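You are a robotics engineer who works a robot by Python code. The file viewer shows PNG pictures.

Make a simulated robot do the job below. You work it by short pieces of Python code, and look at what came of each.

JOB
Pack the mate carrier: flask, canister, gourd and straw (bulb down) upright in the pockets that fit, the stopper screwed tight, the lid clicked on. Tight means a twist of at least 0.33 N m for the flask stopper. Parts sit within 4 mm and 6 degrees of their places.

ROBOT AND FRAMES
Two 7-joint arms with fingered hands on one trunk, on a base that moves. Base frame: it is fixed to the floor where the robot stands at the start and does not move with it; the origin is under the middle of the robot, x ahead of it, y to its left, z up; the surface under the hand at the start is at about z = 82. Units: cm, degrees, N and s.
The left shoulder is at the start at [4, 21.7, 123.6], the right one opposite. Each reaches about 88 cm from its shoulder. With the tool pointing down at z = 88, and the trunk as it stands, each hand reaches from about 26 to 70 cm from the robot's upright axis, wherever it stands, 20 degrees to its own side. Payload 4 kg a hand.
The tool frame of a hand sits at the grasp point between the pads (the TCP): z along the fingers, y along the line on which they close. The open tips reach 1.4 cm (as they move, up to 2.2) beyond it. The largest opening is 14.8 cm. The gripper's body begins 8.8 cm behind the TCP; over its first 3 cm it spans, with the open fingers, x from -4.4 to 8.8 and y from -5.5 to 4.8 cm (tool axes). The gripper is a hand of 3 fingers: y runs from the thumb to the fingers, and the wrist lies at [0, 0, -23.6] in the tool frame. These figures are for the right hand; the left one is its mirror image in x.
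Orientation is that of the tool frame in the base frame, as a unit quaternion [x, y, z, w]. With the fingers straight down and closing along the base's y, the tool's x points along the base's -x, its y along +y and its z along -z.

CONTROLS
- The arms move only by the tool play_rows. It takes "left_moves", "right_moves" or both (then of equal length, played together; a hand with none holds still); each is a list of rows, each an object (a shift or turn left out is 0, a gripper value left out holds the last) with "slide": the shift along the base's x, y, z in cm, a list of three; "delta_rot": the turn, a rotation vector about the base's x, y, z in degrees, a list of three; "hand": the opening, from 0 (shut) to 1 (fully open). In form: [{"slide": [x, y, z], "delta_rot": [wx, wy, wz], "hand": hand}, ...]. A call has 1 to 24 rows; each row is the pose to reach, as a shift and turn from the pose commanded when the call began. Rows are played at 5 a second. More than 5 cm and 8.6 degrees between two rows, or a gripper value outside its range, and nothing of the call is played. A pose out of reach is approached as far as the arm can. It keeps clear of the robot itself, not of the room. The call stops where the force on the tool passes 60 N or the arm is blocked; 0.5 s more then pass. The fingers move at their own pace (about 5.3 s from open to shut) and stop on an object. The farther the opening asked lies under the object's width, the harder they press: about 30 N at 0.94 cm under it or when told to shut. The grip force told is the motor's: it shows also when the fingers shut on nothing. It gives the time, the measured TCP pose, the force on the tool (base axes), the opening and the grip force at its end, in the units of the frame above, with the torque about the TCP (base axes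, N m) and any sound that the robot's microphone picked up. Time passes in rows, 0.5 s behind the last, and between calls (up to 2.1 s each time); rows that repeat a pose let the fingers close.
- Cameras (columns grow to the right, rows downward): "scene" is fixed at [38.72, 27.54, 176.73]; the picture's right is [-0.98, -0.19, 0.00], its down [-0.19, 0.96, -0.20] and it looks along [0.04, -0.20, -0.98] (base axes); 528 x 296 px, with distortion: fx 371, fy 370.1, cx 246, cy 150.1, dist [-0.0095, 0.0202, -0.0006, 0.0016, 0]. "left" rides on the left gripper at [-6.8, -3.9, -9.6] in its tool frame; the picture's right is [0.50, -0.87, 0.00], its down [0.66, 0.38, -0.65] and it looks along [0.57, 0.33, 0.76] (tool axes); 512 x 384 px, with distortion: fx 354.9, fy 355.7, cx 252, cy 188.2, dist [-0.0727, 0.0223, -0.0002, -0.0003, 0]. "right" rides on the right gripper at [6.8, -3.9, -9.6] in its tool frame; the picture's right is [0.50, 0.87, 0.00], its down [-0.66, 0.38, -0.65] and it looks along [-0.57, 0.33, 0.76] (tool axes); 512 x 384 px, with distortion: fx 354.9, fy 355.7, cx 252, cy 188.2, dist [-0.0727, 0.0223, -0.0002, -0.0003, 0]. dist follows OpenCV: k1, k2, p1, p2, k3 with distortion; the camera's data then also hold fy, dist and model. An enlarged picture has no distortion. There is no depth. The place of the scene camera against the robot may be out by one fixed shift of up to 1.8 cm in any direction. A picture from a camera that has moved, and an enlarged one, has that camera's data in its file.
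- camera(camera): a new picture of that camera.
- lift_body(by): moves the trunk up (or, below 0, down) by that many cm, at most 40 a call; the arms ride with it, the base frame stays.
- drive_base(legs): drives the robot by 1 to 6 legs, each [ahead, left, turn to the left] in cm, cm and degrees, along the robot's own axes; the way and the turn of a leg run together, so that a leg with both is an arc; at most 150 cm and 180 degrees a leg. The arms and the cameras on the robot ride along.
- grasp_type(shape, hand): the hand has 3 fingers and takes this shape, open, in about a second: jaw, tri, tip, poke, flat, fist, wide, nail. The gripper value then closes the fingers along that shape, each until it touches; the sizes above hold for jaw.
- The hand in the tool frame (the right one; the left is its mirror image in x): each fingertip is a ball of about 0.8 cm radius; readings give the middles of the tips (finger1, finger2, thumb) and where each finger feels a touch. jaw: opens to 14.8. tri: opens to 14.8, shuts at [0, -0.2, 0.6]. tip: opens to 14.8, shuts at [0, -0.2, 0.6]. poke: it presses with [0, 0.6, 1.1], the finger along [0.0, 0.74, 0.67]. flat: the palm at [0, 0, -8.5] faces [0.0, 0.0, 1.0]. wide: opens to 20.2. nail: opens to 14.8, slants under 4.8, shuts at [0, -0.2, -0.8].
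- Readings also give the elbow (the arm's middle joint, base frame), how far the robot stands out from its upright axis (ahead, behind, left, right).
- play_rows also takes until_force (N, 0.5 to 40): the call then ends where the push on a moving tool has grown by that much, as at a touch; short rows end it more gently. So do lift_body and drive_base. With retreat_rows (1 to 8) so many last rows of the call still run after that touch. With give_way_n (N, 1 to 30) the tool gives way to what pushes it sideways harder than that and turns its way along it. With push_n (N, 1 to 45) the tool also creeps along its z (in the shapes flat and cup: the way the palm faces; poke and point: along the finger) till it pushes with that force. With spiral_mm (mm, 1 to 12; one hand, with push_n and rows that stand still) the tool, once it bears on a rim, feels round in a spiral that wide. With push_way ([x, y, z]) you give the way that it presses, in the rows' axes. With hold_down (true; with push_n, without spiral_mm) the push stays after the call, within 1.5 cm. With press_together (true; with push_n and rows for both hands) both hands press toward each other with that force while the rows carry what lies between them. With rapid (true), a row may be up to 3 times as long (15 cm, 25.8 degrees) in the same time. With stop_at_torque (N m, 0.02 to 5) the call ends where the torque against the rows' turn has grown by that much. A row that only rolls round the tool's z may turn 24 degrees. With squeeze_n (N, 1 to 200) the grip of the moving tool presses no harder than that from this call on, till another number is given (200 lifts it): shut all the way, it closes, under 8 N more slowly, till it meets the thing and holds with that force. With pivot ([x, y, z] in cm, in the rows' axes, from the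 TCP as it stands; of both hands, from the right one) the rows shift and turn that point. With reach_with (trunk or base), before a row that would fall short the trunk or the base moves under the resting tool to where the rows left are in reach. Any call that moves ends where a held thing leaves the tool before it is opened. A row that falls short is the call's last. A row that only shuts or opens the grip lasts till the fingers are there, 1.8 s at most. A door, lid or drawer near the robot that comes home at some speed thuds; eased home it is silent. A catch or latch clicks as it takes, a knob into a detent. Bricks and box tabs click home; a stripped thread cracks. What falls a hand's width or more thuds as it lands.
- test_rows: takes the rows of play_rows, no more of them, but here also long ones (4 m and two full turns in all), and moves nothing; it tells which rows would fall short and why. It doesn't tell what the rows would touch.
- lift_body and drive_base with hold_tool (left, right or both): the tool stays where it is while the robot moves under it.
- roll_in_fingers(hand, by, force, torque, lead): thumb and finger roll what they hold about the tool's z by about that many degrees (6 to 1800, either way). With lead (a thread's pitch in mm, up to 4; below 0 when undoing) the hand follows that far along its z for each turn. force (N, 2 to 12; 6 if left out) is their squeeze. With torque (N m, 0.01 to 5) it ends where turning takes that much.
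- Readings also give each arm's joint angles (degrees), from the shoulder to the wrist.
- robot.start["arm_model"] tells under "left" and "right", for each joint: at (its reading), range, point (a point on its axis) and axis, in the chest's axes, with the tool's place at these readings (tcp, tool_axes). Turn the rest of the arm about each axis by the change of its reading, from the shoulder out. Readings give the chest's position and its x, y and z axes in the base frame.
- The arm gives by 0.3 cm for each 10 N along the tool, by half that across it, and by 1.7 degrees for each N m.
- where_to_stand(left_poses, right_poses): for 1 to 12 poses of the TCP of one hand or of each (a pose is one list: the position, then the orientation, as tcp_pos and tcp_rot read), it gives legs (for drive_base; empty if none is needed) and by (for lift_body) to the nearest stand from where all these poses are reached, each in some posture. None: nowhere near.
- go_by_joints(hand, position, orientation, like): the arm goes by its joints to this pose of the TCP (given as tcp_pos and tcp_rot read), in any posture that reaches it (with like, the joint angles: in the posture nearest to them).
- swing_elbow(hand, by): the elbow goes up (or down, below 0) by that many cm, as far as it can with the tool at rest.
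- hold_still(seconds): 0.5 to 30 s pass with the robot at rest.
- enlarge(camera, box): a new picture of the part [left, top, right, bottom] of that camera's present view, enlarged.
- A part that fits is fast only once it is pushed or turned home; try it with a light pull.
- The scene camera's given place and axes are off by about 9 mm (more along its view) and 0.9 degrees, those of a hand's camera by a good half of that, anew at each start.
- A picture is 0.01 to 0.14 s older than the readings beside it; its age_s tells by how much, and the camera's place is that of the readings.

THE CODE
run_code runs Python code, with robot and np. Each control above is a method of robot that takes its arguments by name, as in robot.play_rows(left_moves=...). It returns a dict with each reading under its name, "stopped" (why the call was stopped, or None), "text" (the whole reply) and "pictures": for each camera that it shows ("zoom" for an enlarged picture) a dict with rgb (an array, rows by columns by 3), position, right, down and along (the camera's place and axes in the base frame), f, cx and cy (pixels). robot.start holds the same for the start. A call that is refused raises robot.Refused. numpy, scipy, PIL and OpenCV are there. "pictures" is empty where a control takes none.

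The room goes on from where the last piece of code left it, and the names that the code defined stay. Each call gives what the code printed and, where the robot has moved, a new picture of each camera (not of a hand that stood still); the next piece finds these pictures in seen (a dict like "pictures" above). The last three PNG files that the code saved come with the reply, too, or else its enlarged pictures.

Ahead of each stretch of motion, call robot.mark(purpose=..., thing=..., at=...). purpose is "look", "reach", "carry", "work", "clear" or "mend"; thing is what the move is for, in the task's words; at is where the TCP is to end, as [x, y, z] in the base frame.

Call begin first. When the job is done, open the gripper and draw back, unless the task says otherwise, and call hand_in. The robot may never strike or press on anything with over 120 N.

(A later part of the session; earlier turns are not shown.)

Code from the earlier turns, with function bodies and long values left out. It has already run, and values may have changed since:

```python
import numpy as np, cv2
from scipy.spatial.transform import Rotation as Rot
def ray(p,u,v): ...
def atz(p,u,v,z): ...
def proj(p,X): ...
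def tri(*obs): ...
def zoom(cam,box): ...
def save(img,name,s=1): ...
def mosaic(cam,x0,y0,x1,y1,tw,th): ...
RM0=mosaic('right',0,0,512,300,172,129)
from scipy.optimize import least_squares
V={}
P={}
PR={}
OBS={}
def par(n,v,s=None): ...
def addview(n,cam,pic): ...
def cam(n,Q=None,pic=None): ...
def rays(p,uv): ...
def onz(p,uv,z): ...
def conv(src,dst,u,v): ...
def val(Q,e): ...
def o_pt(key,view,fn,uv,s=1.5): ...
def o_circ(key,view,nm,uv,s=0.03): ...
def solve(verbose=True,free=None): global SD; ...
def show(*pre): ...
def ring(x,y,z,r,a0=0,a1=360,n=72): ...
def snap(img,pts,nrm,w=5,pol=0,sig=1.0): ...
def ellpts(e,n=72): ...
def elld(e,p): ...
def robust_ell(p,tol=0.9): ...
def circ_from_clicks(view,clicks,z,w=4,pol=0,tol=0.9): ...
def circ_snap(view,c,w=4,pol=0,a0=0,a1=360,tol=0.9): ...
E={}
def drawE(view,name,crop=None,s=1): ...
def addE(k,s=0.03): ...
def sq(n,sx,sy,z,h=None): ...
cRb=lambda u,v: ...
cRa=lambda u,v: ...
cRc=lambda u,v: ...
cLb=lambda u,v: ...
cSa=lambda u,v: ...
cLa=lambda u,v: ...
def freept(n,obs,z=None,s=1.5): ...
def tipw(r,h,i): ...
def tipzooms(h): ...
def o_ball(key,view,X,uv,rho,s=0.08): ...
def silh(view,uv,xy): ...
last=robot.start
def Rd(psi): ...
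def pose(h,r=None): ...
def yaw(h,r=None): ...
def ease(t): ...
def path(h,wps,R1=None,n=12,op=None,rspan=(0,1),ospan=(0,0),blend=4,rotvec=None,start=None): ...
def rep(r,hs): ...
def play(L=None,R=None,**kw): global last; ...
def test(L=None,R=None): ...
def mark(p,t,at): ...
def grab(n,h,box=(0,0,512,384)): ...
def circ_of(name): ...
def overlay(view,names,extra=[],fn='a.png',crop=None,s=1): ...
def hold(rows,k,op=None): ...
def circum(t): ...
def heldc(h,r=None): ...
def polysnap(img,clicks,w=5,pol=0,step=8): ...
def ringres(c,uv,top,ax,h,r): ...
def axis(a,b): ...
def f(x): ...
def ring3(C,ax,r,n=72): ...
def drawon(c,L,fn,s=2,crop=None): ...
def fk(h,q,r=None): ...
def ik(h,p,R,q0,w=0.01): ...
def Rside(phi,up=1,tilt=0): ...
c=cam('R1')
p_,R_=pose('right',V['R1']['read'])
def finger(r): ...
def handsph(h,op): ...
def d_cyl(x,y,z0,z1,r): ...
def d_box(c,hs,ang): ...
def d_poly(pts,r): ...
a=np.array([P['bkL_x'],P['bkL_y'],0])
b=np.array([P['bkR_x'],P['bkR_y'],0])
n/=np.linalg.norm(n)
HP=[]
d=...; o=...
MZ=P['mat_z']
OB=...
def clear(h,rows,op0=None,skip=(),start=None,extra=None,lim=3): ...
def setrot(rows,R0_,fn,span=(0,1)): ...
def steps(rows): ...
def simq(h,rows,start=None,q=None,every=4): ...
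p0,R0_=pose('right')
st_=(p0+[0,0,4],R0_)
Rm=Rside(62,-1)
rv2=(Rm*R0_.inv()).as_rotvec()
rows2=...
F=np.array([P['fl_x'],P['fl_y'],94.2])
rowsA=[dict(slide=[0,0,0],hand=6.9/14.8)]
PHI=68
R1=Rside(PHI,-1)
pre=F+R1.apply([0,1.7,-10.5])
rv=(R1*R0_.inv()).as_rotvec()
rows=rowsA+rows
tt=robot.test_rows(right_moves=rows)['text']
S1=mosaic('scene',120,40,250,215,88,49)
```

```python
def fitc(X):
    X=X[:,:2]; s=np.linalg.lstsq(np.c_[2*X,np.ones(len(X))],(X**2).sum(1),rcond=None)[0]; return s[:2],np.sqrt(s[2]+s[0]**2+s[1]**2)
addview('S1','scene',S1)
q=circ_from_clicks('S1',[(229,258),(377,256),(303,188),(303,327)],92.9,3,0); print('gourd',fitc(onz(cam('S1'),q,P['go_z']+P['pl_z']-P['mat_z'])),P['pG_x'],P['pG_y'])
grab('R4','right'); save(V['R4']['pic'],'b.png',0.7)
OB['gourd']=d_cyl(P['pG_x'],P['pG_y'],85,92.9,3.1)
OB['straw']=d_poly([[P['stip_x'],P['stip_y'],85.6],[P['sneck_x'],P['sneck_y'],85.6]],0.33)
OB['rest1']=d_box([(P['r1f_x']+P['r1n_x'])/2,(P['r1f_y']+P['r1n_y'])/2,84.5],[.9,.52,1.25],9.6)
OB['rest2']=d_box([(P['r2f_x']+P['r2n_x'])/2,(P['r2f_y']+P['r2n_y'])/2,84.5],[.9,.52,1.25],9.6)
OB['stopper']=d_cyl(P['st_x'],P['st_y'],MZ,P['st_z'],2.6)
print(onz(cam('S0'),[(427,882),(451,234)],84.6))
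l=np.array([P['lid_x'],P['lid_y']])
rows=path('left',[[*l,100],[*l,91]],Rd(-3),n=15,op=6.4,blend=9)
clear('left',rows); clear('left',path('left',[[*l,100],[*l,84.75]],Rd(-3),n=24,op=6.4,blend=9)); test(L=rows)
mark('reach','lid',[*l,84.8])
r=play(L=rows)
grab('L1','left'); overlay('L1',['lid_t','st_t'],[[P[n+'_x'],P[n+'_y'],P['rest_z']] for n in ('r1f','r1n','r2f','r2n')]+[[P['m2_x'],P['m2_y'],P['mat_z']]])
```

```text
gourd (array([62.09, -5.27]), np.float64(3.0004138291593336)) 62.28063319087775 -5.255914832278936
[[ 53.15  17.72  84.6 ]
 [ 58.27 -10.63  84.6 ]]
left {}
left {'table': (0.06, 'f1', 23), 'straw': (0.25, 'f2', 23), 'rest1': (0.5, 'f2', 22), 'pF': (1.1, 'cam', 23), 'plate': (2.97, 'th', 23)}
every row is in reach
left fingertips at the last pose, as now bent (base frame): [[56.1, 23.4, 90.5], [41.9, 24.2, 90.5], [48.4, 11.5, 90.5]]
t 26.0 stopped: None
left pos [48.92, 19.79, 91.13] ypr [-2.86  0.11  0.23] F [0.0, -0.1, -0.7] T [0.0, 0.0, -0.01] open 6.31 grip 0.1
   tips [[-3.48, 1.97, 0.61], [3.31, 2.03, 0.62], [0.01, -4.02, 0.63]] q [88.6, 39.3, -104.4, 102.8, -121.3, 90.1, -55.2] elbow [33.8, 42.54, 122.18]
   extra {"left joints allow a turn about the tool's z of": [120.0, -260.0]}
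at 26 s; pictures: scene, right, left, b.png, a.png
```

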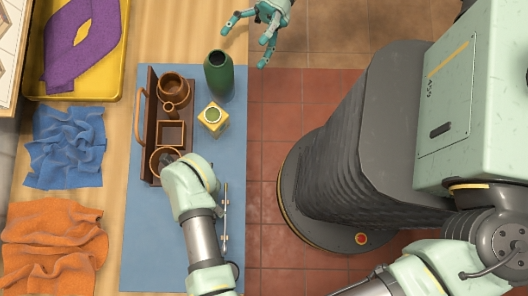

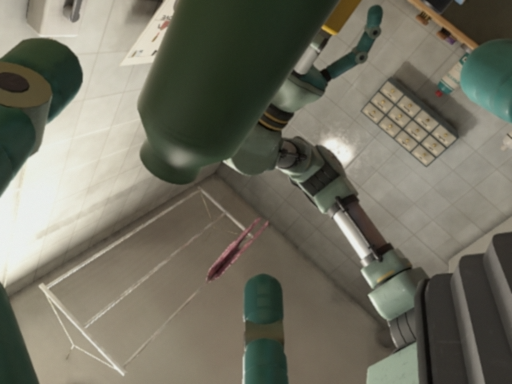

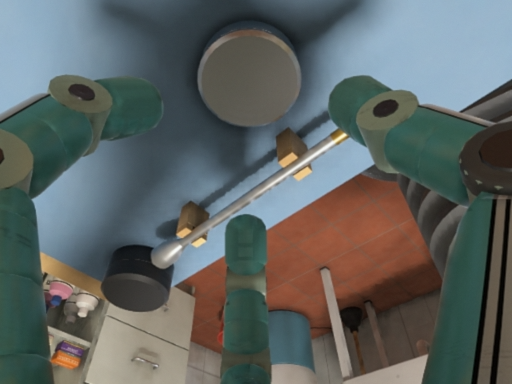

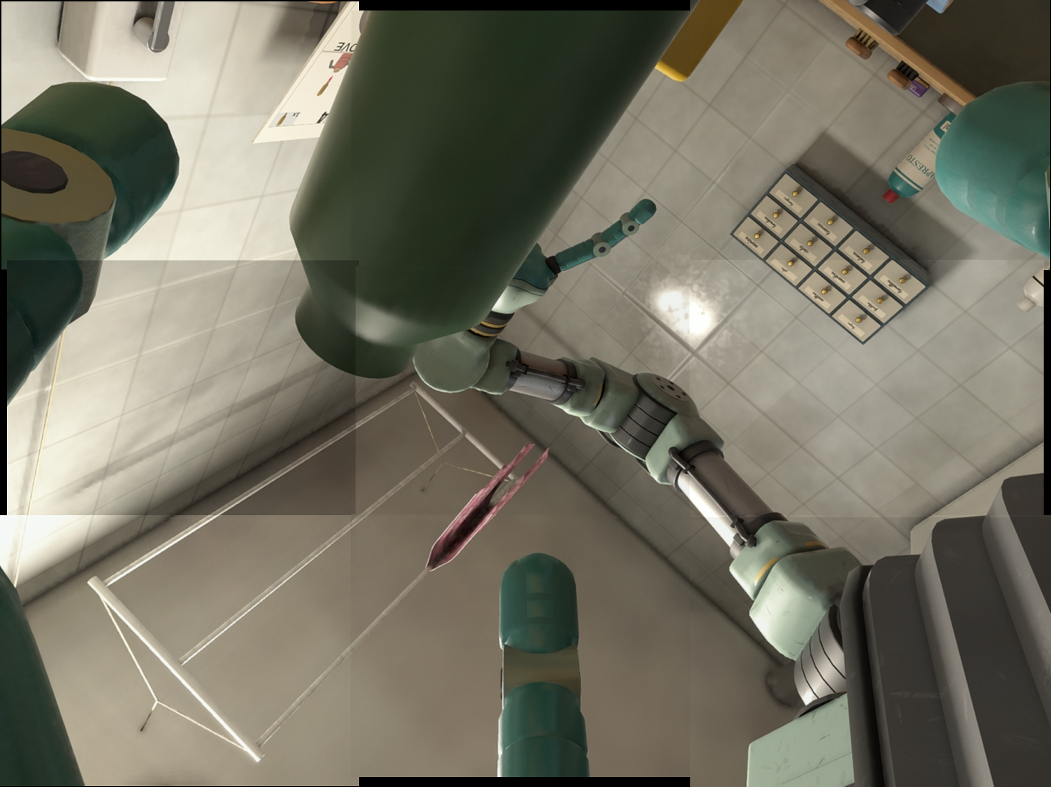

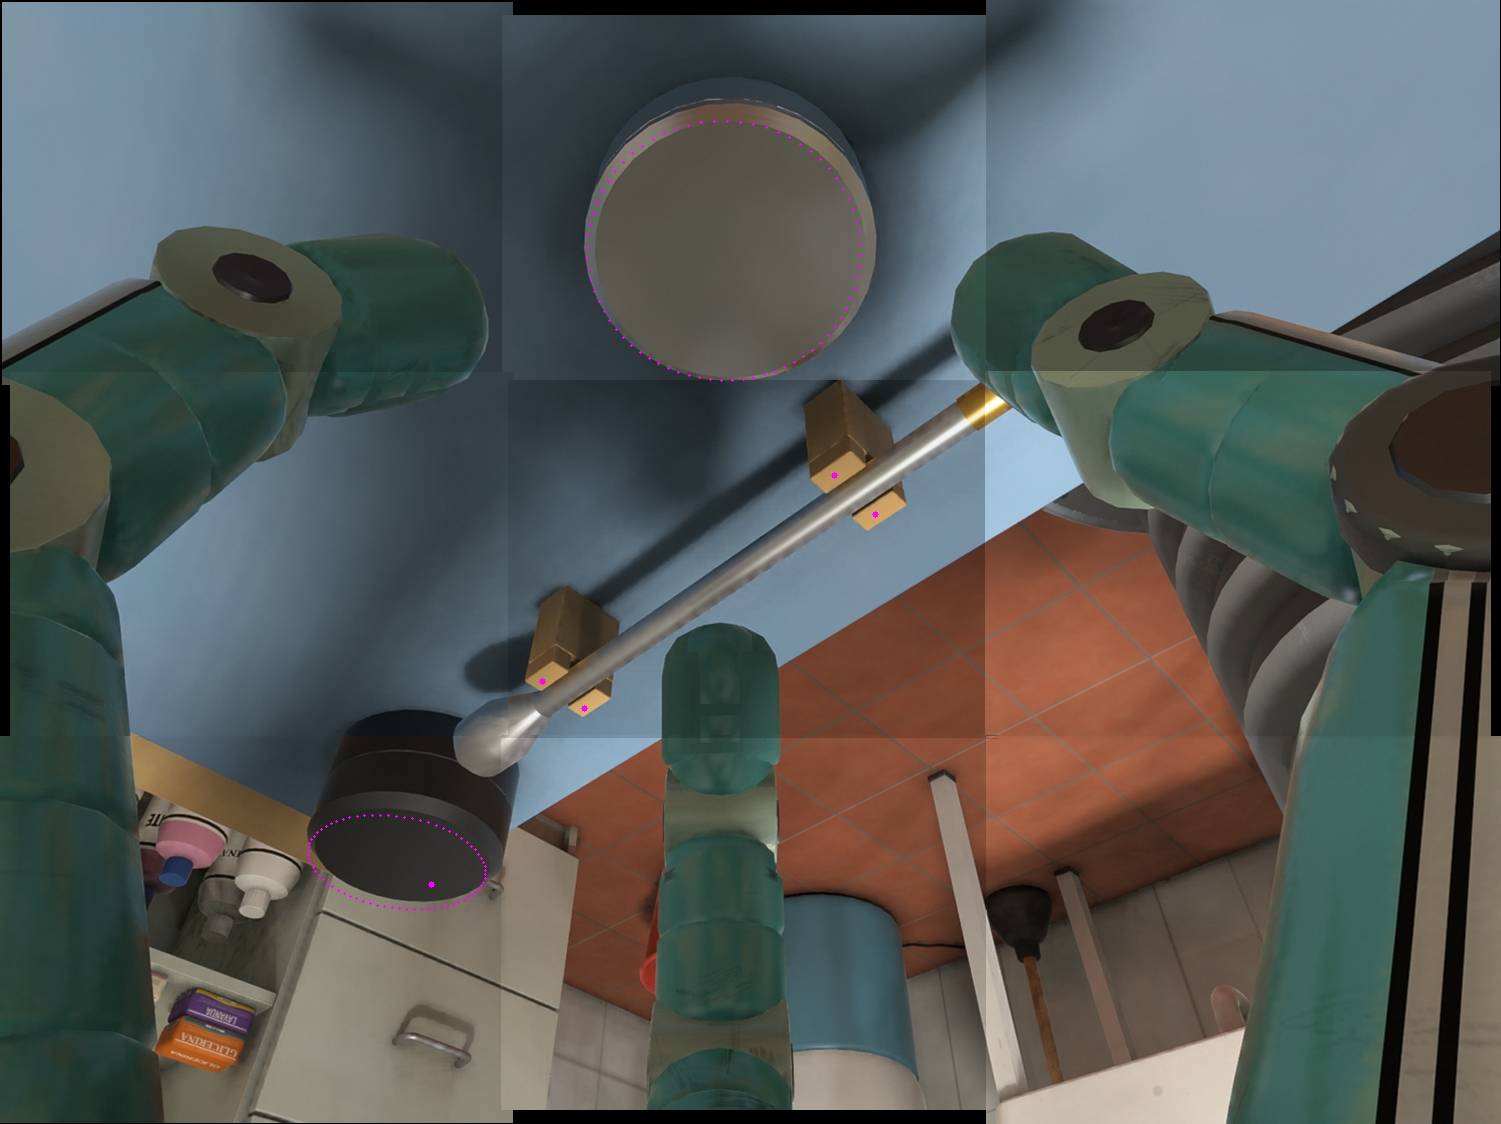

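```python
E[('L1','lid_t')]=circ_from_clicks('L1',[(596,245),(866,245),(730,121),(730,376)],P['lid_z'],3,0); addE(('L1','lid_t'))
E[('L1','st_t')]=circ_from_clicks('L1',[(319,846),(490,866),(395,809),(415,902)],P['st_z'],3,0); addE(('L1','st_t'),0.05)
for n,uv in dict(r1f=(838,470),r1n=(880,510),r2f=(547,675),r2n=(590,702)).items(): freept(n,{'L1':uv},'rest_z',2)
freept('sneck',{'L1':(542,705)},'straw_z',3)
def o_sil(key,view,nm,uv,s=0.03):
    uv=np.array(uv); w=min(1,np.sqrt(5/len(uv)))
    def f(Q,C):
        x,y,r=[val(Q,k) for k in nm]; o,d=rays(C[view],uv); dd=d[:,:2]/np.linalg.norm(d[:,:2],axis=1)[:,None]
        return (np.abs(dd[:,0]*(y-o[1])-dd[:,1]*(x-o[0]))-r)/s*w
    OBS[(view,key)]=f
par('fl_rb',3.42); par('fl_rn',2.15)
im=V['R4']['pic']['rgb']
sa=polysnap(im,np.array([(355,25),(325,115),(296,200)])/0.7); sb=polysnap(im,np.array([(680,27),(590,165),(510,285)])/0.7)
o_sil('sa','R4',('fl_x','fl_y','fl_rb'),sa);o_sil('sb','R4',('fl_x','fl_y','fl_rb'),sb)
nk=polysnap(im,np.array([(297,328),(315,355),(345,373),(378,378),(402,371)])/0.7); o_circ('nk','R4',('fl_x','fl_y','fl_z','fl_ro'),nk,0.08)
im=RM0['rgb']; o_sil('sa','R0',('fl_x','fl_y','fl_rb'),polysnap(im,[(470,68),(440,108),(395,177)]));o_sil('sb','R0',('fl_x','fl_y','fl_rb'),polysnap(im,[(676,170),(668,230),(661,290)]))
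solve(); show('left_','right_','L1','R4','pF','pG','pT','pS','can','fl_','lid','st_','mat','pl_','rest','straw')
c=cam('L1'); l=np.array([P['lid_x'],P['lid_y']])
print([silh('L1',uv,l) for uv in [(585,245),(876,245)]])
def oncyl(c,uv,xy,r):
    o,d=rays(c,uv);d=d[0]; e=o[:2]-xy; A=d[:2]@d[:2];B=2*e@d[:2];C_=e@e-r*r; t=(-B-np.sqrt(B*B-4*A*C_))/(2*A); return o+t*d
print([oncyl(c,uv,l,2.48)[2].round(2) for uv in [(730,77),(730,99),(730,103)]])
s_xy=np.array([P['st_x'],P['st_y']]); print([silh('L1',uv,s_xy) for uv in [(322,780),(510,820)]],[oncyl(c,uv,s_xy,2.6)[2].round(2) for uv in [(410,710),(403,751),(396,791)]])
print([silh('R4',np.array(uv)/0.7,(P['fl_x'],P['fl_y'])) for uv in [(290,218),(305,292),(296,318),(497,305)]])
```

```text
cost 119.2 worst [(5.8, ('R4', 'sa')), (4.1, ('R0', 'lid_t')), (3.8, ('S0', 'go_i')), (3.0, ('L0', 'st_t')), (2.8, ('R2', 'm3')), (2.5, ('R1', 'pF_i')), (2.5, ('R0', 'pG_o')), (2.5, ('R0', 'pF_o'))]
left_tx=0.43±0.06  left_rx=-0.24±0.15  left_ty=0.30±0.09  left_ry=-0.16±0.16  left_tz=0.32±0.09  left_rz=0.31±0.13
right_tx=-0.68±0.04  right_rx=-0.38±0.08  right_ty=-0.43±0.06  right_ry=0.07±0.08  right_tz=1.03±0.08  right_rz=-0.08±0.10
L1_tx=-0.03±0.04  L1_rx=-0.06±0.08  L1_ty=0.02±0.04  L1_ry=-0.05±0.08  L1_tz=-0.02±0.04  L1_rz=-0.02±0.08
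R4_tx=0.01±0.03  R4_rx=-0.06±0.08  R4_ty=0.04±0.04  R4_ry=-0.03±0.07  R4_tz=0.01±0.04  R4_rz=0.04±0.08
pF_x=58.89±0.04  pF_y=13.95±0.04  pF_z=92.13±0.08  pF_ro=3.84±0.01  pF_ri=3.53±0.01
pG_x=62.32±0.05  pG_y=-5.22±0.05  pG_z=88.39±0.09  pG_ro=4.23±0.01  pG_ri=3.93±0.01
pT_x=61.26±0.04  pT_y=0.76±0.04  pT_z=92.65±0.08  pT_ro=1.30±0.01  pT_ri=0.98±0.01
pS_x=60.25±0.05  pS_y=6.29±0.05  pS_z=89.29±0.10  pS_h=3.22±0.02  pS_a=10.61±0.26
can_x=50.46±0.04  can_y=0.90±0.04  can_z=93.34±0.08  can_ro=2.04±0.01  can_ri=1.78±0.01  can_zs=91.93±0.11  can_h=2.68±0.02  can_a=-30.38±0.50
fl_x=50.64±0.04  fl_y=-8.73±0.04  fl_z=103.14±0.08  fl_ro=2.09±0.01  fl_ri=1.79±0.01  fl_rb=3.38±0.01  fl_rn=2.15±30.00
lid_x=48.94±0.05  lid_y=19.63±0.05  lid_z=84.75±0.09  lid_rt=2.29±0.01
st_x=40.06±0.06  st_y=35.99±0.06  st_z=86.12±0.09  st_rt=2.31±0.01
mat_z=83.13±0.11
pl_z=84.54±0.12
rest_z=85.61±0.09
straw_z=85.57±0.11
[(2.38, 85.95), (2.43, 85.8)]
[np.float64(83.18), np.float64(84.32), np.float64(84.52)]
[(2.67, 84.49), (2.57, 84.52)] [np.float64(83.19), np.float64(84.57), np.float64(85.81)]
[(3.25, 100.05), (1.99, 102.49), (1.91, 103.64), (3.46, 99.13)]
at 26 s; pictures: none, as the robot has not moved
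```

```python
rows=path('left',[[l[0],l[1]+0.05,84.68]],Rd(-10),n=8,op=6.0)
clear('left',rows)
r=play(L=rows,until_force=4)
if r['stopped'] is None or r['left_tcp_pos'][2]<84.9:
    r=play(L=hold([],2,op=0),squeeze_n=25)
grab('L2','left'); overlay('L2',['lid_t','st_t'],s=0.7); print(circum(last['left_fingertips']),heldc('left'))
```

```text
left {'table': (-0.01, 'f1', 7), 'straw': (0.72, 'f2', 7), 'rest1': (0.99, 'f2', 5), 'pF': (1.03, 'cam', 7), 'plate': (2.73, 'f1', 7)}
t 29.2 stopped: None
left pos [48.81, 19.63, 84.64] ypr [-9.87  0.13 -0.22] F [0.9, -0.5, 2.3] T [0.05, -0.04, -0.03] open 5.93 grip 0.2
   tips [[-3.16, 1.92, 0.66], [3.2, 1.86, 0.54], [-0.02, -3.8, 0.57]] q [81.9, 37.6, -106.3, 98.5, -123.8, 82.8, -60.1] elbow [34.14, 41.84, 118.35]
   extra {'left_touch': [[-3.2, 1.82, 1.55], None, None], "left joints allow a turn about the tool's z of": [120.0, -260.0]}
t 30.8 stopped: None
left pos [48.83, 19.68, 84.6] ypr [-9.87  0.12 -0.1 ] F [1.5, 1.2, 1.5] T [0.03, -0.06, -0.03] open 4.28 grip 25.0
   tips [[-2.88, 1.71, 0.49], [2.49, 1.54, 0.52], [-0.02, -2.49, 0.48]] q [81.8, 37.7, -106.4, 98.5, -123.9, 82.8, -60.1] elbow [34.0, 41.53, 118.53]
   extra {'left_mean force': [1.45, 0.15, 3.03], 'left_touch': [[-2.4, 1.39, 0.6], [2.07, 1.27, 0.46], [0.01, -1.96, 0.5]], 'right_mean force': [-0.12, -0.28, 0.21], "left joints allow a turn about the tool's z of": [120.0, -260.0]}
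(array([-0.23,  0.44]), np.float64(2.936730600594874)) [49.13 20.07 84.1 ]
at 31 s; pictures: scene, left, a.png
```

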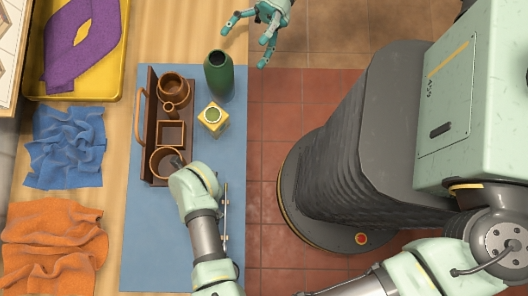

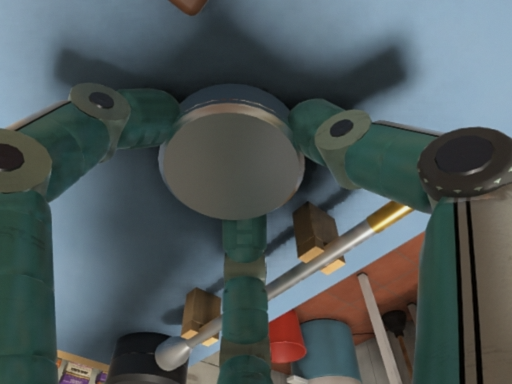

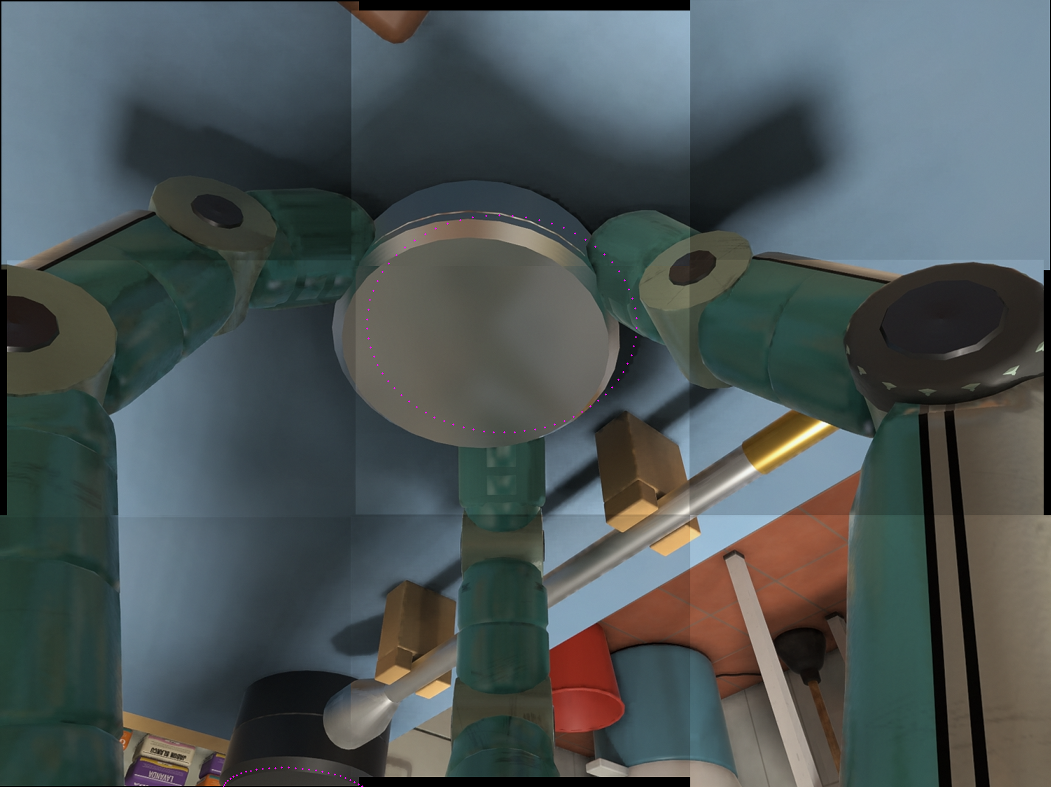

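```python
p_,R_=pose('left'); cc,_=circum(last['left_fingertips']); R1=Rd(87.5); off=R1.apply([cc[0],cc[1],0])[:2]
cn=np.array([P['can_x'],P['can_y']]); t=cn-off
rows=path('left',[[p_[0],p_[1]-1,98.5],[*t,98.5],[*t,96.4]],R1,n=18,blend=7,rspan=(0.12,0.95)); steps(rows); clear('left',rows); test(L=rows)
clear('left',[dict(slide=[0,0,-3.2])],start=(np.r_[t,96.4],R1))
mark('carry','lid',[*t,93.5])
r=play(L=rows)
grab('L3','left'); hc=heldc('left'); print(circum(last['left_fingertips']),hc)
overlay('L3',['can_o','can_i','fl_o'],[ring(hc[0],hc[1],last['left_tcp_pos'][2]+0.15,P['lid_rt'])])
Z=zoom('scene',[170,65,258,140]); save(Z,'b.png',2)
```

```text
max step 2.52 8.14
left {'table': (-0.01, 'f1', 0), 'flask': (0.64, 'f2', 17), 'rest1': (0.89, 'f2', 0), 'pF': (1.04, 'cam', 0), 'straw': (1.07, 'f2', 0), 'flneck': (1.87, 'f2', 17), 'plate': (2.59, 'f1', 1), 'can': (2.9, 'f1', 17)}
every row is in reach
left fingertips at the last pose, as now bent (base frame): [[49.3, 3.4, 96.0], [49.3, -1.9, 95.9], [53.4, 0.4, 96.0]]
left {'can': (-0.3, 'f1', 0), 'flask': (0.64, 'f2', 0), 'flneck': (1.88, 'f2', 0)}
t 35.0 stopped: None
left pos [50.88, 0.46, 96.36] ypr [87.08 -0.16 -0.  ] F [0.2, 0.1, -0.3] T [-0.02, 0.04, -0.03] open 4.27 grip 25.3
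   tips [[-2.88, 1.71, 0.49], [2.48, 1.41, 0.47], [-0.02, -2.49, 0.48]] q [85.5, 12.5, -89.7, 87.5, -129.4, 108.2, 37.5] elbow [40.1, 26.42, 120.73]
   extra {'left_touch': [[-2.37, 1.39, 0.49], [2.14, 1.23, 0.47], [-0.01, -2.06, 0.47]], "left joints allow a turn about the tool's z of": [220.0, -150.0]}
(array([-0.26,  0.42]), np.float64(2.9178667828603264)) [50.48  0.74 95.86]
at 35 s; pictures: scene, left, a.png, b.png
```

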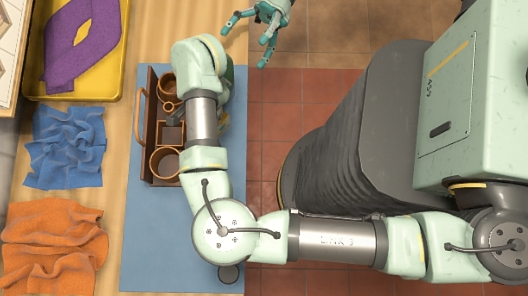

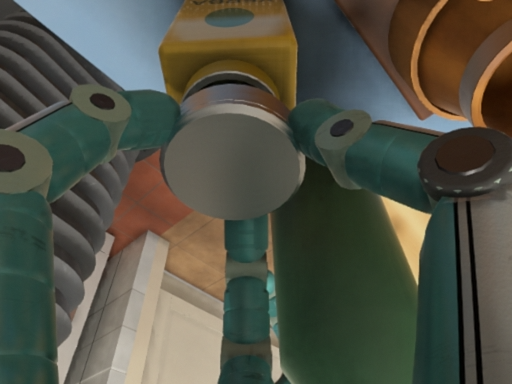

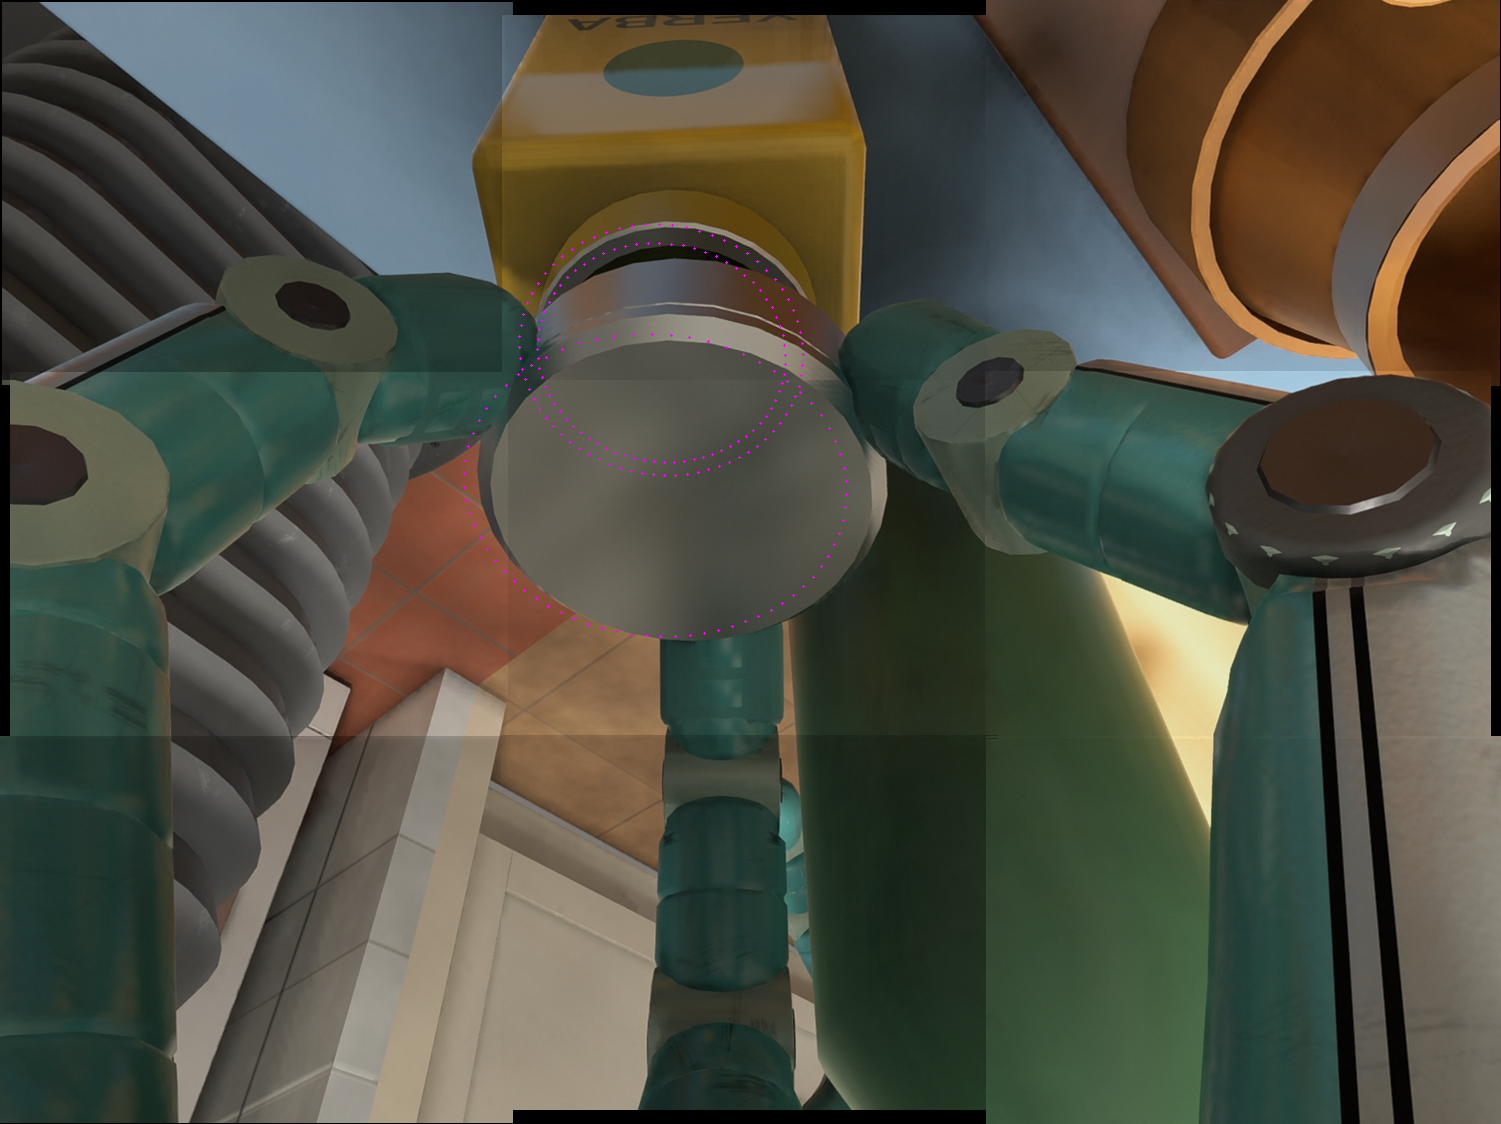

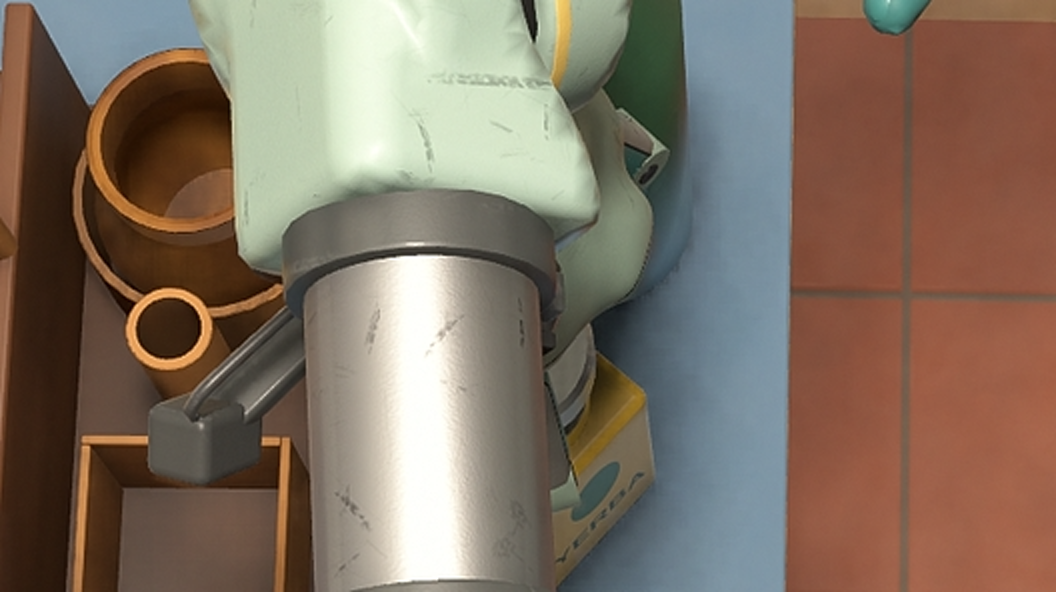

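```python
c=cam('L3'); im=c['rgb']
lt=circ_from_clicks('L3',[(490,488),(872,490),(675,341),(690,640)],96.5,3,0)
lb=polysnap(im,[(556,303),(610,269),(675,258),(745,270),(810,307)])
ni=polysnap(im,[(585,272),(620,254),(665,246),(715,252),(750,266)],4)
no=polysnap(im,[(556,275),(600,238),(668,222),(740,238),(795,285)],3)
nb=polysnap(im,[(572,238),(615,202),(675,190),(740,205),(795,252),(813,290)],4)
print(len(lt),len(lb),len(ni),len(no),len(nb))
up=np.array([0,0,1.])
def fit3(c,sets,x0,tilt=False,z=None):
    def f(x):
        ax=axis(*x[3:5]); return np.concatenate([ringres(c,q,x[:3],ax,h,r) for q,h,r in sets]+[x[3:5]*(0.002 if tilt else 10),[0 if z is None else (x[2]-z)*3]])
    s=least_squares(f,list(x0)+[0,0],loss='soft_l1',f_scale=0.02); return s.x,np.std(s.fun).round(3)
print('lid',fit3(c,[(lt,0,P['lid_rt'])],[50.4,.8,96.5]),fit3(c,[(lt,0,P['lid_rt']),(lb,1.58,2.47)],[50.4,.8,96.5],True))
print('neck',fit3(c,[(ni,0,P['can_ri'])],[50.4,.8,93.3],z=P['can_z']),fitc(onz(c,no,P['can_z']-.07)),fitc(onz(c,nb,P['can_zs'])))
c2=cam('L2'); lt2=circ_from_clicks('L2',[(490,488),(872,490),(675,341),(690,640)],84.75,3,0); print('lid on the mat',fit3(c2,[(lt2,0,P['lid_rt'])],[49,20,84.7]))
for v in ('L0','L1','L2','L3'):
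    p_,R_=pose('left',V[v].get('read',robot.start)); print(R_.inv().apply(V[v]['pic']['position']-p_))
# canister's top edges
e1=onz(c,polysnap(im,[(475,175),(486,235),(493,275)]),P['can_zs']-.15); e2=onz(c,polysnap(im,[(865,170),(862,240),(860,310)]),P['can_zs']-.15)
for e in (e1,e2):
    d=np.linalg.svd(e[:,:2]-e[:,:2].mean(0))[2][0]; print(np.degrees(np.arctan2(d[1],d[0]))%90-90, (e[:,:2].mean(0)-cn)@[np.cos(np.radians(-30.4)),np.sin(np.radians(-30.4))])
```

```text
64 34 21 34 37
lid (array([50.69,  0.52, 96.53, -0.  ,  0.  ]), np.float64(0.011)) (array([50.71,  0.54, 96.56, -0.99,  0.07]), np.float64(0.005))
neck (array([50.63,  0.75, 93.34,  0.  , -0.  ]), np.float64(0.005)) (array([50.67,  0.84]), np.float64(1.9890360377408636)) (array([50.54,  0.64]), np.float64(2.128040348082387))
lid on the mat (array([48.98, 20.18, 84.85,  0.  ,  0.  ]), np.float64(0.006))
[-6.97 -3.78 -9.67]
[-6.92 -3.88 -9.58]
[-6.79 -3.73 -9.7 ]
[-6.81 -4.   -9.63]
-30.79756400959515 -2.555355575955369
-30.751850781189688 3.013723448446113
at 35 s; pictures: none, as the robot has not moved
```

```python
E[('L3','can_i')]=ni; addE(('L3','can_i'))
rows=[dict(slide=[-0.09,0.23,-z]) for z in (0.4,0.9,1.3,1.55,1.75,1.95,2.15,2.35,2.55,2.7,2.85)]
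r=play(L=rows,until_force=4)
```

```text
t 37.1 stopped: stopped in row 8 (left hand): the force on the tool changed by as much as was asked; the commanded pose now lies on the row's line, as far along as the tool got
left pos [50.74, 0.88, 94.68] ypr [87.16  0.   -0.  ] F [-0.2, 0.4, 1.7] T [-0.02, 0.07, 0.0] open 4.3 grip 25.2
   tips [[-2.82, 1.55, 0.52], [2.48, 1.41, 0.47], [-0.02, -2.49, 0.48]] q [83.9, 12.9, -90.3, 87.3, -130.0, 106.8, 37.7] elbow [40.3, 27.03, 119.65]
   extra {'left_touch': [[-2.42, 1.47, 0.47], [2.09, 1.15, 0.49], [0.0, -2.13, 0.52]], "left joints allow a turn about the tool's z of": [220.0, -150.0], 'stopped in row 8 (left hand)': "the force on the tool changed by as much as was asked; the commanded pose now lies on the row's line, as far along as the tool got"}
at 37 s; pictures: scene, left
```

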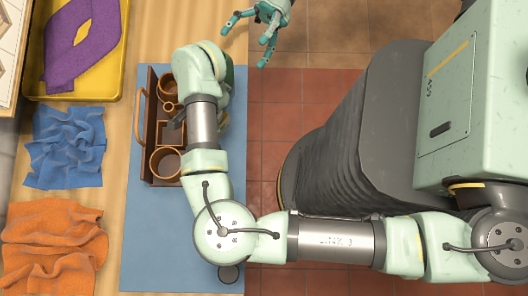

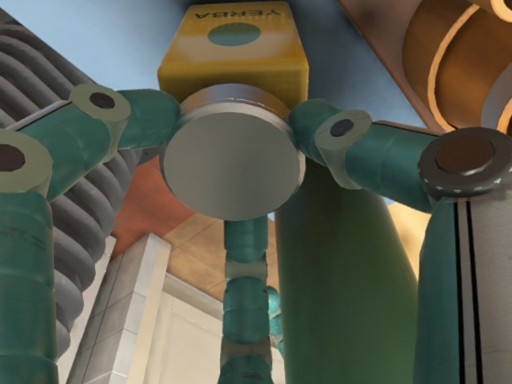

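```python
grab('L4','left')
def linesnap(c,A,B,w=6,n=20,pol=0):
    a=proj(c,np.linspace(A,B,n)); t=a[-1]-a[0]; nn=np.array([t[1],-t[0]])/np.linalg.norm(t); return snap(c['rgb'],a,np.tile(nn,(n,1)),w,pol)[0]
def logo(c):
    im=c['rgb'][20:160,580:790].astype(int); m=((im[...,0]-im[...,1])<4).astype(np.uint8); m=cv2.morphologyEx(m,cv2.MORPH_OPEN,np.ones((3,3)))
    cs=cv2.findContours(m,cv2.RETR_EXTERNAL,cv2.CHAIN_APPROX_NONE)[0]; q=max(cs,key=cv2.contourArea)[:,0]+[580,20]; return q
for v in ('L3','L4'):
    c=cam(v); q=logo(c); e=cv2.fitEllipse(q.astype(np.float32)); print(v,e)
    lt=circ_from_clicks(v,[(490,488),(872,490),(675,341),(690,640)],95,3,0); print('lid',fit3(c,[(lt,0,P['lid_rt'])],[50.4,.8,95.5]))
    nrm=np.array([np.cos(np.radians(59.3)),np.sin(np.radians(59.3)),0]); o,d=rays(c,q); A=np.array([50.63,0.75,0])+2.785*nrm; X=o+d*(((A-o)@nrm)/(d@nrm))[:,None]
    tt=X@[nrm[1],-nrm[0],0]; print('logo',fitc(np.c_[tt,X[:,2]]),np.array([50.63,0.75])@[nrm[1],-nrm[0]], c['position'])
save(np.hstack([V[v]['pic']['rgb'][0:500,420:950] for v in('L3','L4')]),'a.png',1.4)
```

```text
L3 ((672.936279296875, 68.54795837402344), (54.07181167602539, 139.23377990722656), 85.2813720703125)
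lid (array([50.69,  0.52, 96.53, -0.  ,  0.  ]), np.float64(0.011))
logo (array([43.14, 88.79]), np.float64(1.3897220723666541)) 43.151413322516 [ 55.31   6.46 105.95]
L4 ((686.7383422851562, 117.0003890991211), (66.6266098022461, 150.0019073486328), 84.9803695678711)
lid (array([50.64,  1.06, 94.95,  0.  ,  0.  ]), np.float64(0.007))
logo (array([43.  , 88.35]), np.float64(1.4385308082952613)) 43.151413322516 [ 55.27   6.93 104.3 ]
at 37 s; pictures: a.png
```

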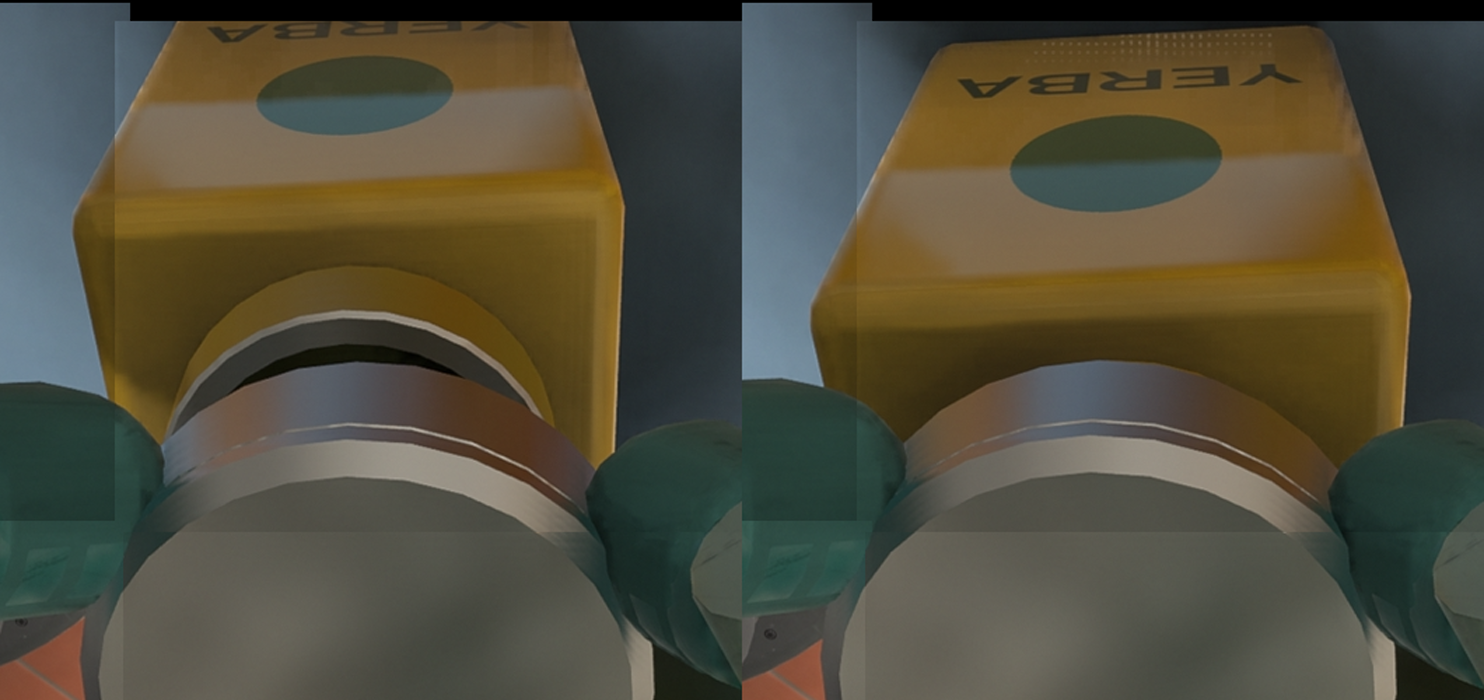

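```python
for n in PR:
    if n[0] in 'LR' and n[1].isdigit() and '_t' in n: PR[n]=(0,0.07)
def addview(n,cam_,pic):
    V[n]=dict(cam=cam_,pic=pic)
    if cam_!='scene':
        for a in 'xyz': par(n+'_t'+a,0,0.07); par(n+'_r'+a,0,0.1)
c3=cam('L3');c4=cam('L4')
an=np.radians(-30.75); ex=np.array([np.cos(an),np.sin(an),0]); ey=np.array([-np.sin(an),np.cos(an),0]); C0=np.array([50.63,0.75,P['can_zs']-.15])
def edges(c,C):
    return [linesnap(c,C-2.79*ex+2.3*ey,C-2.79*ex+1.2*ey,9),linesnap(c,C+2.79*ex+2.3*ey,C+2.79*ex+1.0*ey,9),linesnap(c,C+2.79*ey-2.2*ex,C+2.79*ey+2.2*ex,9)]
e3=edges(c3,C0);e4=edges(c4,C0+[-.05,.18,0])
def meas(c,e,sh):
    c=dict(c);c['position']=c['position']+sh
    m=[np.median((onz(c,q,C0[2])-C0)@d) for q,d in zip(e,(ex,ex,ey))]
    o,d=rays(c,logo(c)); A=C0+2.785*ey; X=o+d*(((A-o)@ey)/(d@ey))[:,None]; (a,b),r_=fitc(np.c_[(X-C0)@ex,X[:,2]])
    return np.array(m+[a,b*0.3,r_])
m3=meas(c3,e3,np.zeros(3)); s=least_squares(lambda x:meas(c4,e4,x)-m3,np.zeros(3)); print(m3,s.x,s.fun)
lb4=polysnap(c4['rgb'],[(556,301),(610,267),(675,256),(745,268),(810,305)]); lt4=circ_from_clicks('L4',[(490,486),(872,488),(675,338),(690,638)],95,3,0)
x,_=fit3(c4,[(lt4,0,P['lid_rt']),(lb4,1.58,2.47)],[50.6,1,95],True); print(x); print('lid bottom - neck',x[:3]-axis(*x[3:])*1.58+s.x-[50.63,0.75,P['can_z']])
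```

```text
[-2.78  2.79  2.78 -0.01 26.64  1.39] [ 0.02 -0.19 -0.07] [ 0.   -0.   -0.01  0.   -0.01  0.  ]
[50.63  1.06 94.93 -0.19  0.35]
lid bottom - neck [ 0.02  0.12 -0.06]
at 37 s; pictures: none, as the robot has not moved
```

```python
mark('work','lid',[50.75,0.75,93.5])
rows=[dict(slide=[-0.02,-0.13,z]) for z in (0.08,-0.05,-0.2,-0.35,-0.5,-0.65,-0.8,-0.95,-1.1,-1.25)]
r=play(L=rows,until_force=7)
```

```text
t 39.3 stopped: None
left pos [50.82, 0.5, 93.68] ypr [87.25 -0.08  0.08] F [-0.1, -0.9, 3.1] T [0.04, 0.03, 0.02] open 4.3 grip 24.9
   tips [[-2.82, 1.55, 0.52], [2.4, 1.54, 0.49], [-0.02, -2.49, 0.48]] q [82.9, 12.5, -90.7, 86.8, -130.6, 105.9, 38.1] elbow [39.95, 26.65, 119.04]
   extra {'left_touch': [[-2.43, 1.37, 0.44], [1.99, 1.31, 0.49], [0.07, -2.0, 0.52]], "left joints allow a turn about the tool's z of": [220.0, -150.0]}
at 39 s; pictures: scene, left
```

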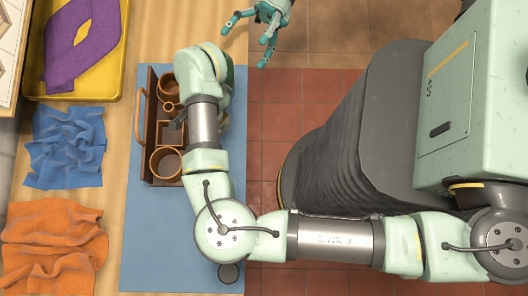

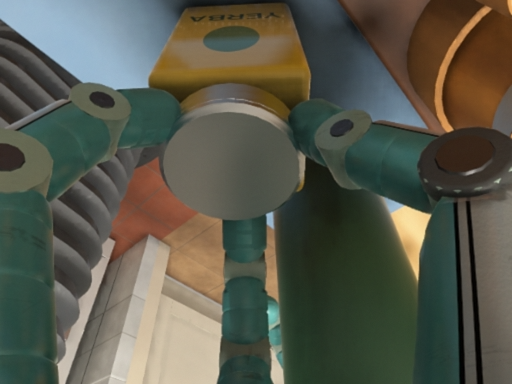

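```python
rows=[dict(slide=[0,0,-z]) for z in np.arange(0.12,0.97,0.12)]
r=play(L=rows,until_force=22); print([l_ for l_ in r['text'].split('\n') if 'sound' in l_ or 'click' in l_])
```

```text
t 41.0 stopped: None
left pos [50.87, 0.48, 93.53] ypr [87.16 -0.09  0.4 ] F [-0.1, 2.7, 21.0] T [0.18, 0.24, -0.01] open 4.31 grip 25.2
   tips [[-2.82, 1.55, 0.52], [2.57, 1.54, 0.54], [-0.02, -2.49, 0.48]] q [82.9, 12.2, -90.9, 86.0, -130.6, 105.8, 37.7] elbow [40.07, 26.5, 119.24]
   extra {'left_touch': [[-2.44, 1.53, 0.69], [2.12, 1.22, 0.53], [0.01, -2.06, 0.42]], "left joints allow a turn about the tool's z of": [220.0, -150.0]}
[]
at 41 s; pictures: scene, right
```

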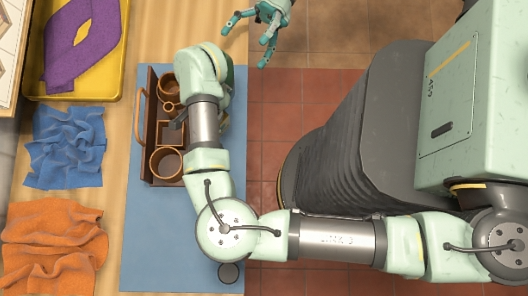

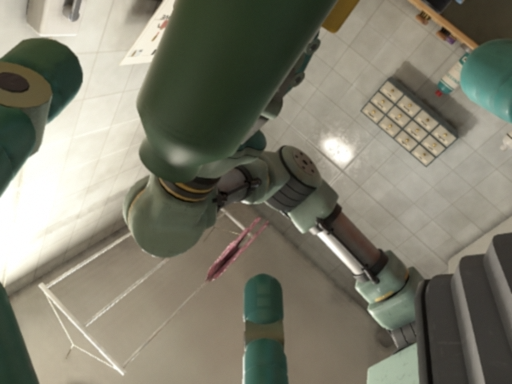

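```python
print(r['text'])
grab('L5','left'); c5=cam('L5')
def lidstate(v):
    c=cam(v); lt_=circ_from_clicks(v,[(490,486),(872,488),(675,338),(690,638)],94,14,0); x,_=fit3(c,[(lt_,0,P['lid_rt'])],[50.6,1,94],True)
    e=edges(c,np.r_[x[:2],C0[2]]); s=least_squares(lambda x:(meas(c,e,x)-m3)[:3],np.zeros(3)); print(x,s.x,'lid top - rim',x[:3]+s.x-[50.63,0.75,P['can_z']]); return x,e
x,e=lidstate('L5')
drawon(c5,[ring3(x[:3],axis(*x[3:]),P['lid_rt'])]+[onz(c5,q,C0[2]) for q in e],'a.png',1.5,(450,0,1650,1050))
```

```text
t: 41.0
left_tcp_pos: [50.87, 0.48, 93.53]
left_tcp_rot: [-0.689, 0.724, 0.002, 0.003]
left_ft_force: [-0.1, 2.7, 21.0]
left_wrist_torque: [0.18, 0.24, -0.01]
left_opening: 4.31
left_grip_force: 25.2
left_shape: jaw
left_fingertips: [[-2.82, 1.55, 0.52], [2.57, 1.54, 0.54], [-0.02, -2.49, 0.48]]
left_touch: [[-2.44, 1.53, 0.69], [2.12, 1.22, 0.53], [0.01, -2.06, 0.42]]
left_joint angles: [82.9, 12.2, -90.9, 86.0, -130.6, 105.8, 37.7]
left_elbow: [40.07, 26.5, 119.24]
right_tcp_pos: [44.93, -17.85, 94.32]
right_tcp_rot: [-0.398, 0.587, 0.393, 0.586]
right_ft_force: [-0.1, 0.4, -0.1]
right_wrist_torque: [-0.03, -0.02, 0.01]
right_opening: 12.29
right_grip_force: 0.1
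right_shape: jaw
right_fingertips: [[6.09, 3.45, 0.59], [-6.13, 3.43, 0.59], [0.03, -7.02, 0.63]]
right_joint angles: [9.9, 52.3, -31.4, 99.2, -43.0, 49.1, -26.6]
right_elbow: [10.47, -49.77, 100.55]
left joints allow a turn about the tool's z of: [220.0, -150.0]
trunk travel left (down, up): [-40.7, 9.9]
robot x, y, heading: [0.0, 0.63, -0.1]
stands out: [57.7, 27.6, 32.3, 57.7]
chest position: [0.19, -0.21, 123.68]
chest axes: [[1.0, 0.0001, -0.002], [-0.0001, 1.0, 0.0013], [0.002, -0.0013, 1.0]]
[50.62  0.76 93.84  0.04 -0.25] [ 0.03 -0.03  0.06] lid top - rim [ 0.02 -0.02  0.56]
at 41 s; pictures: a.png
```

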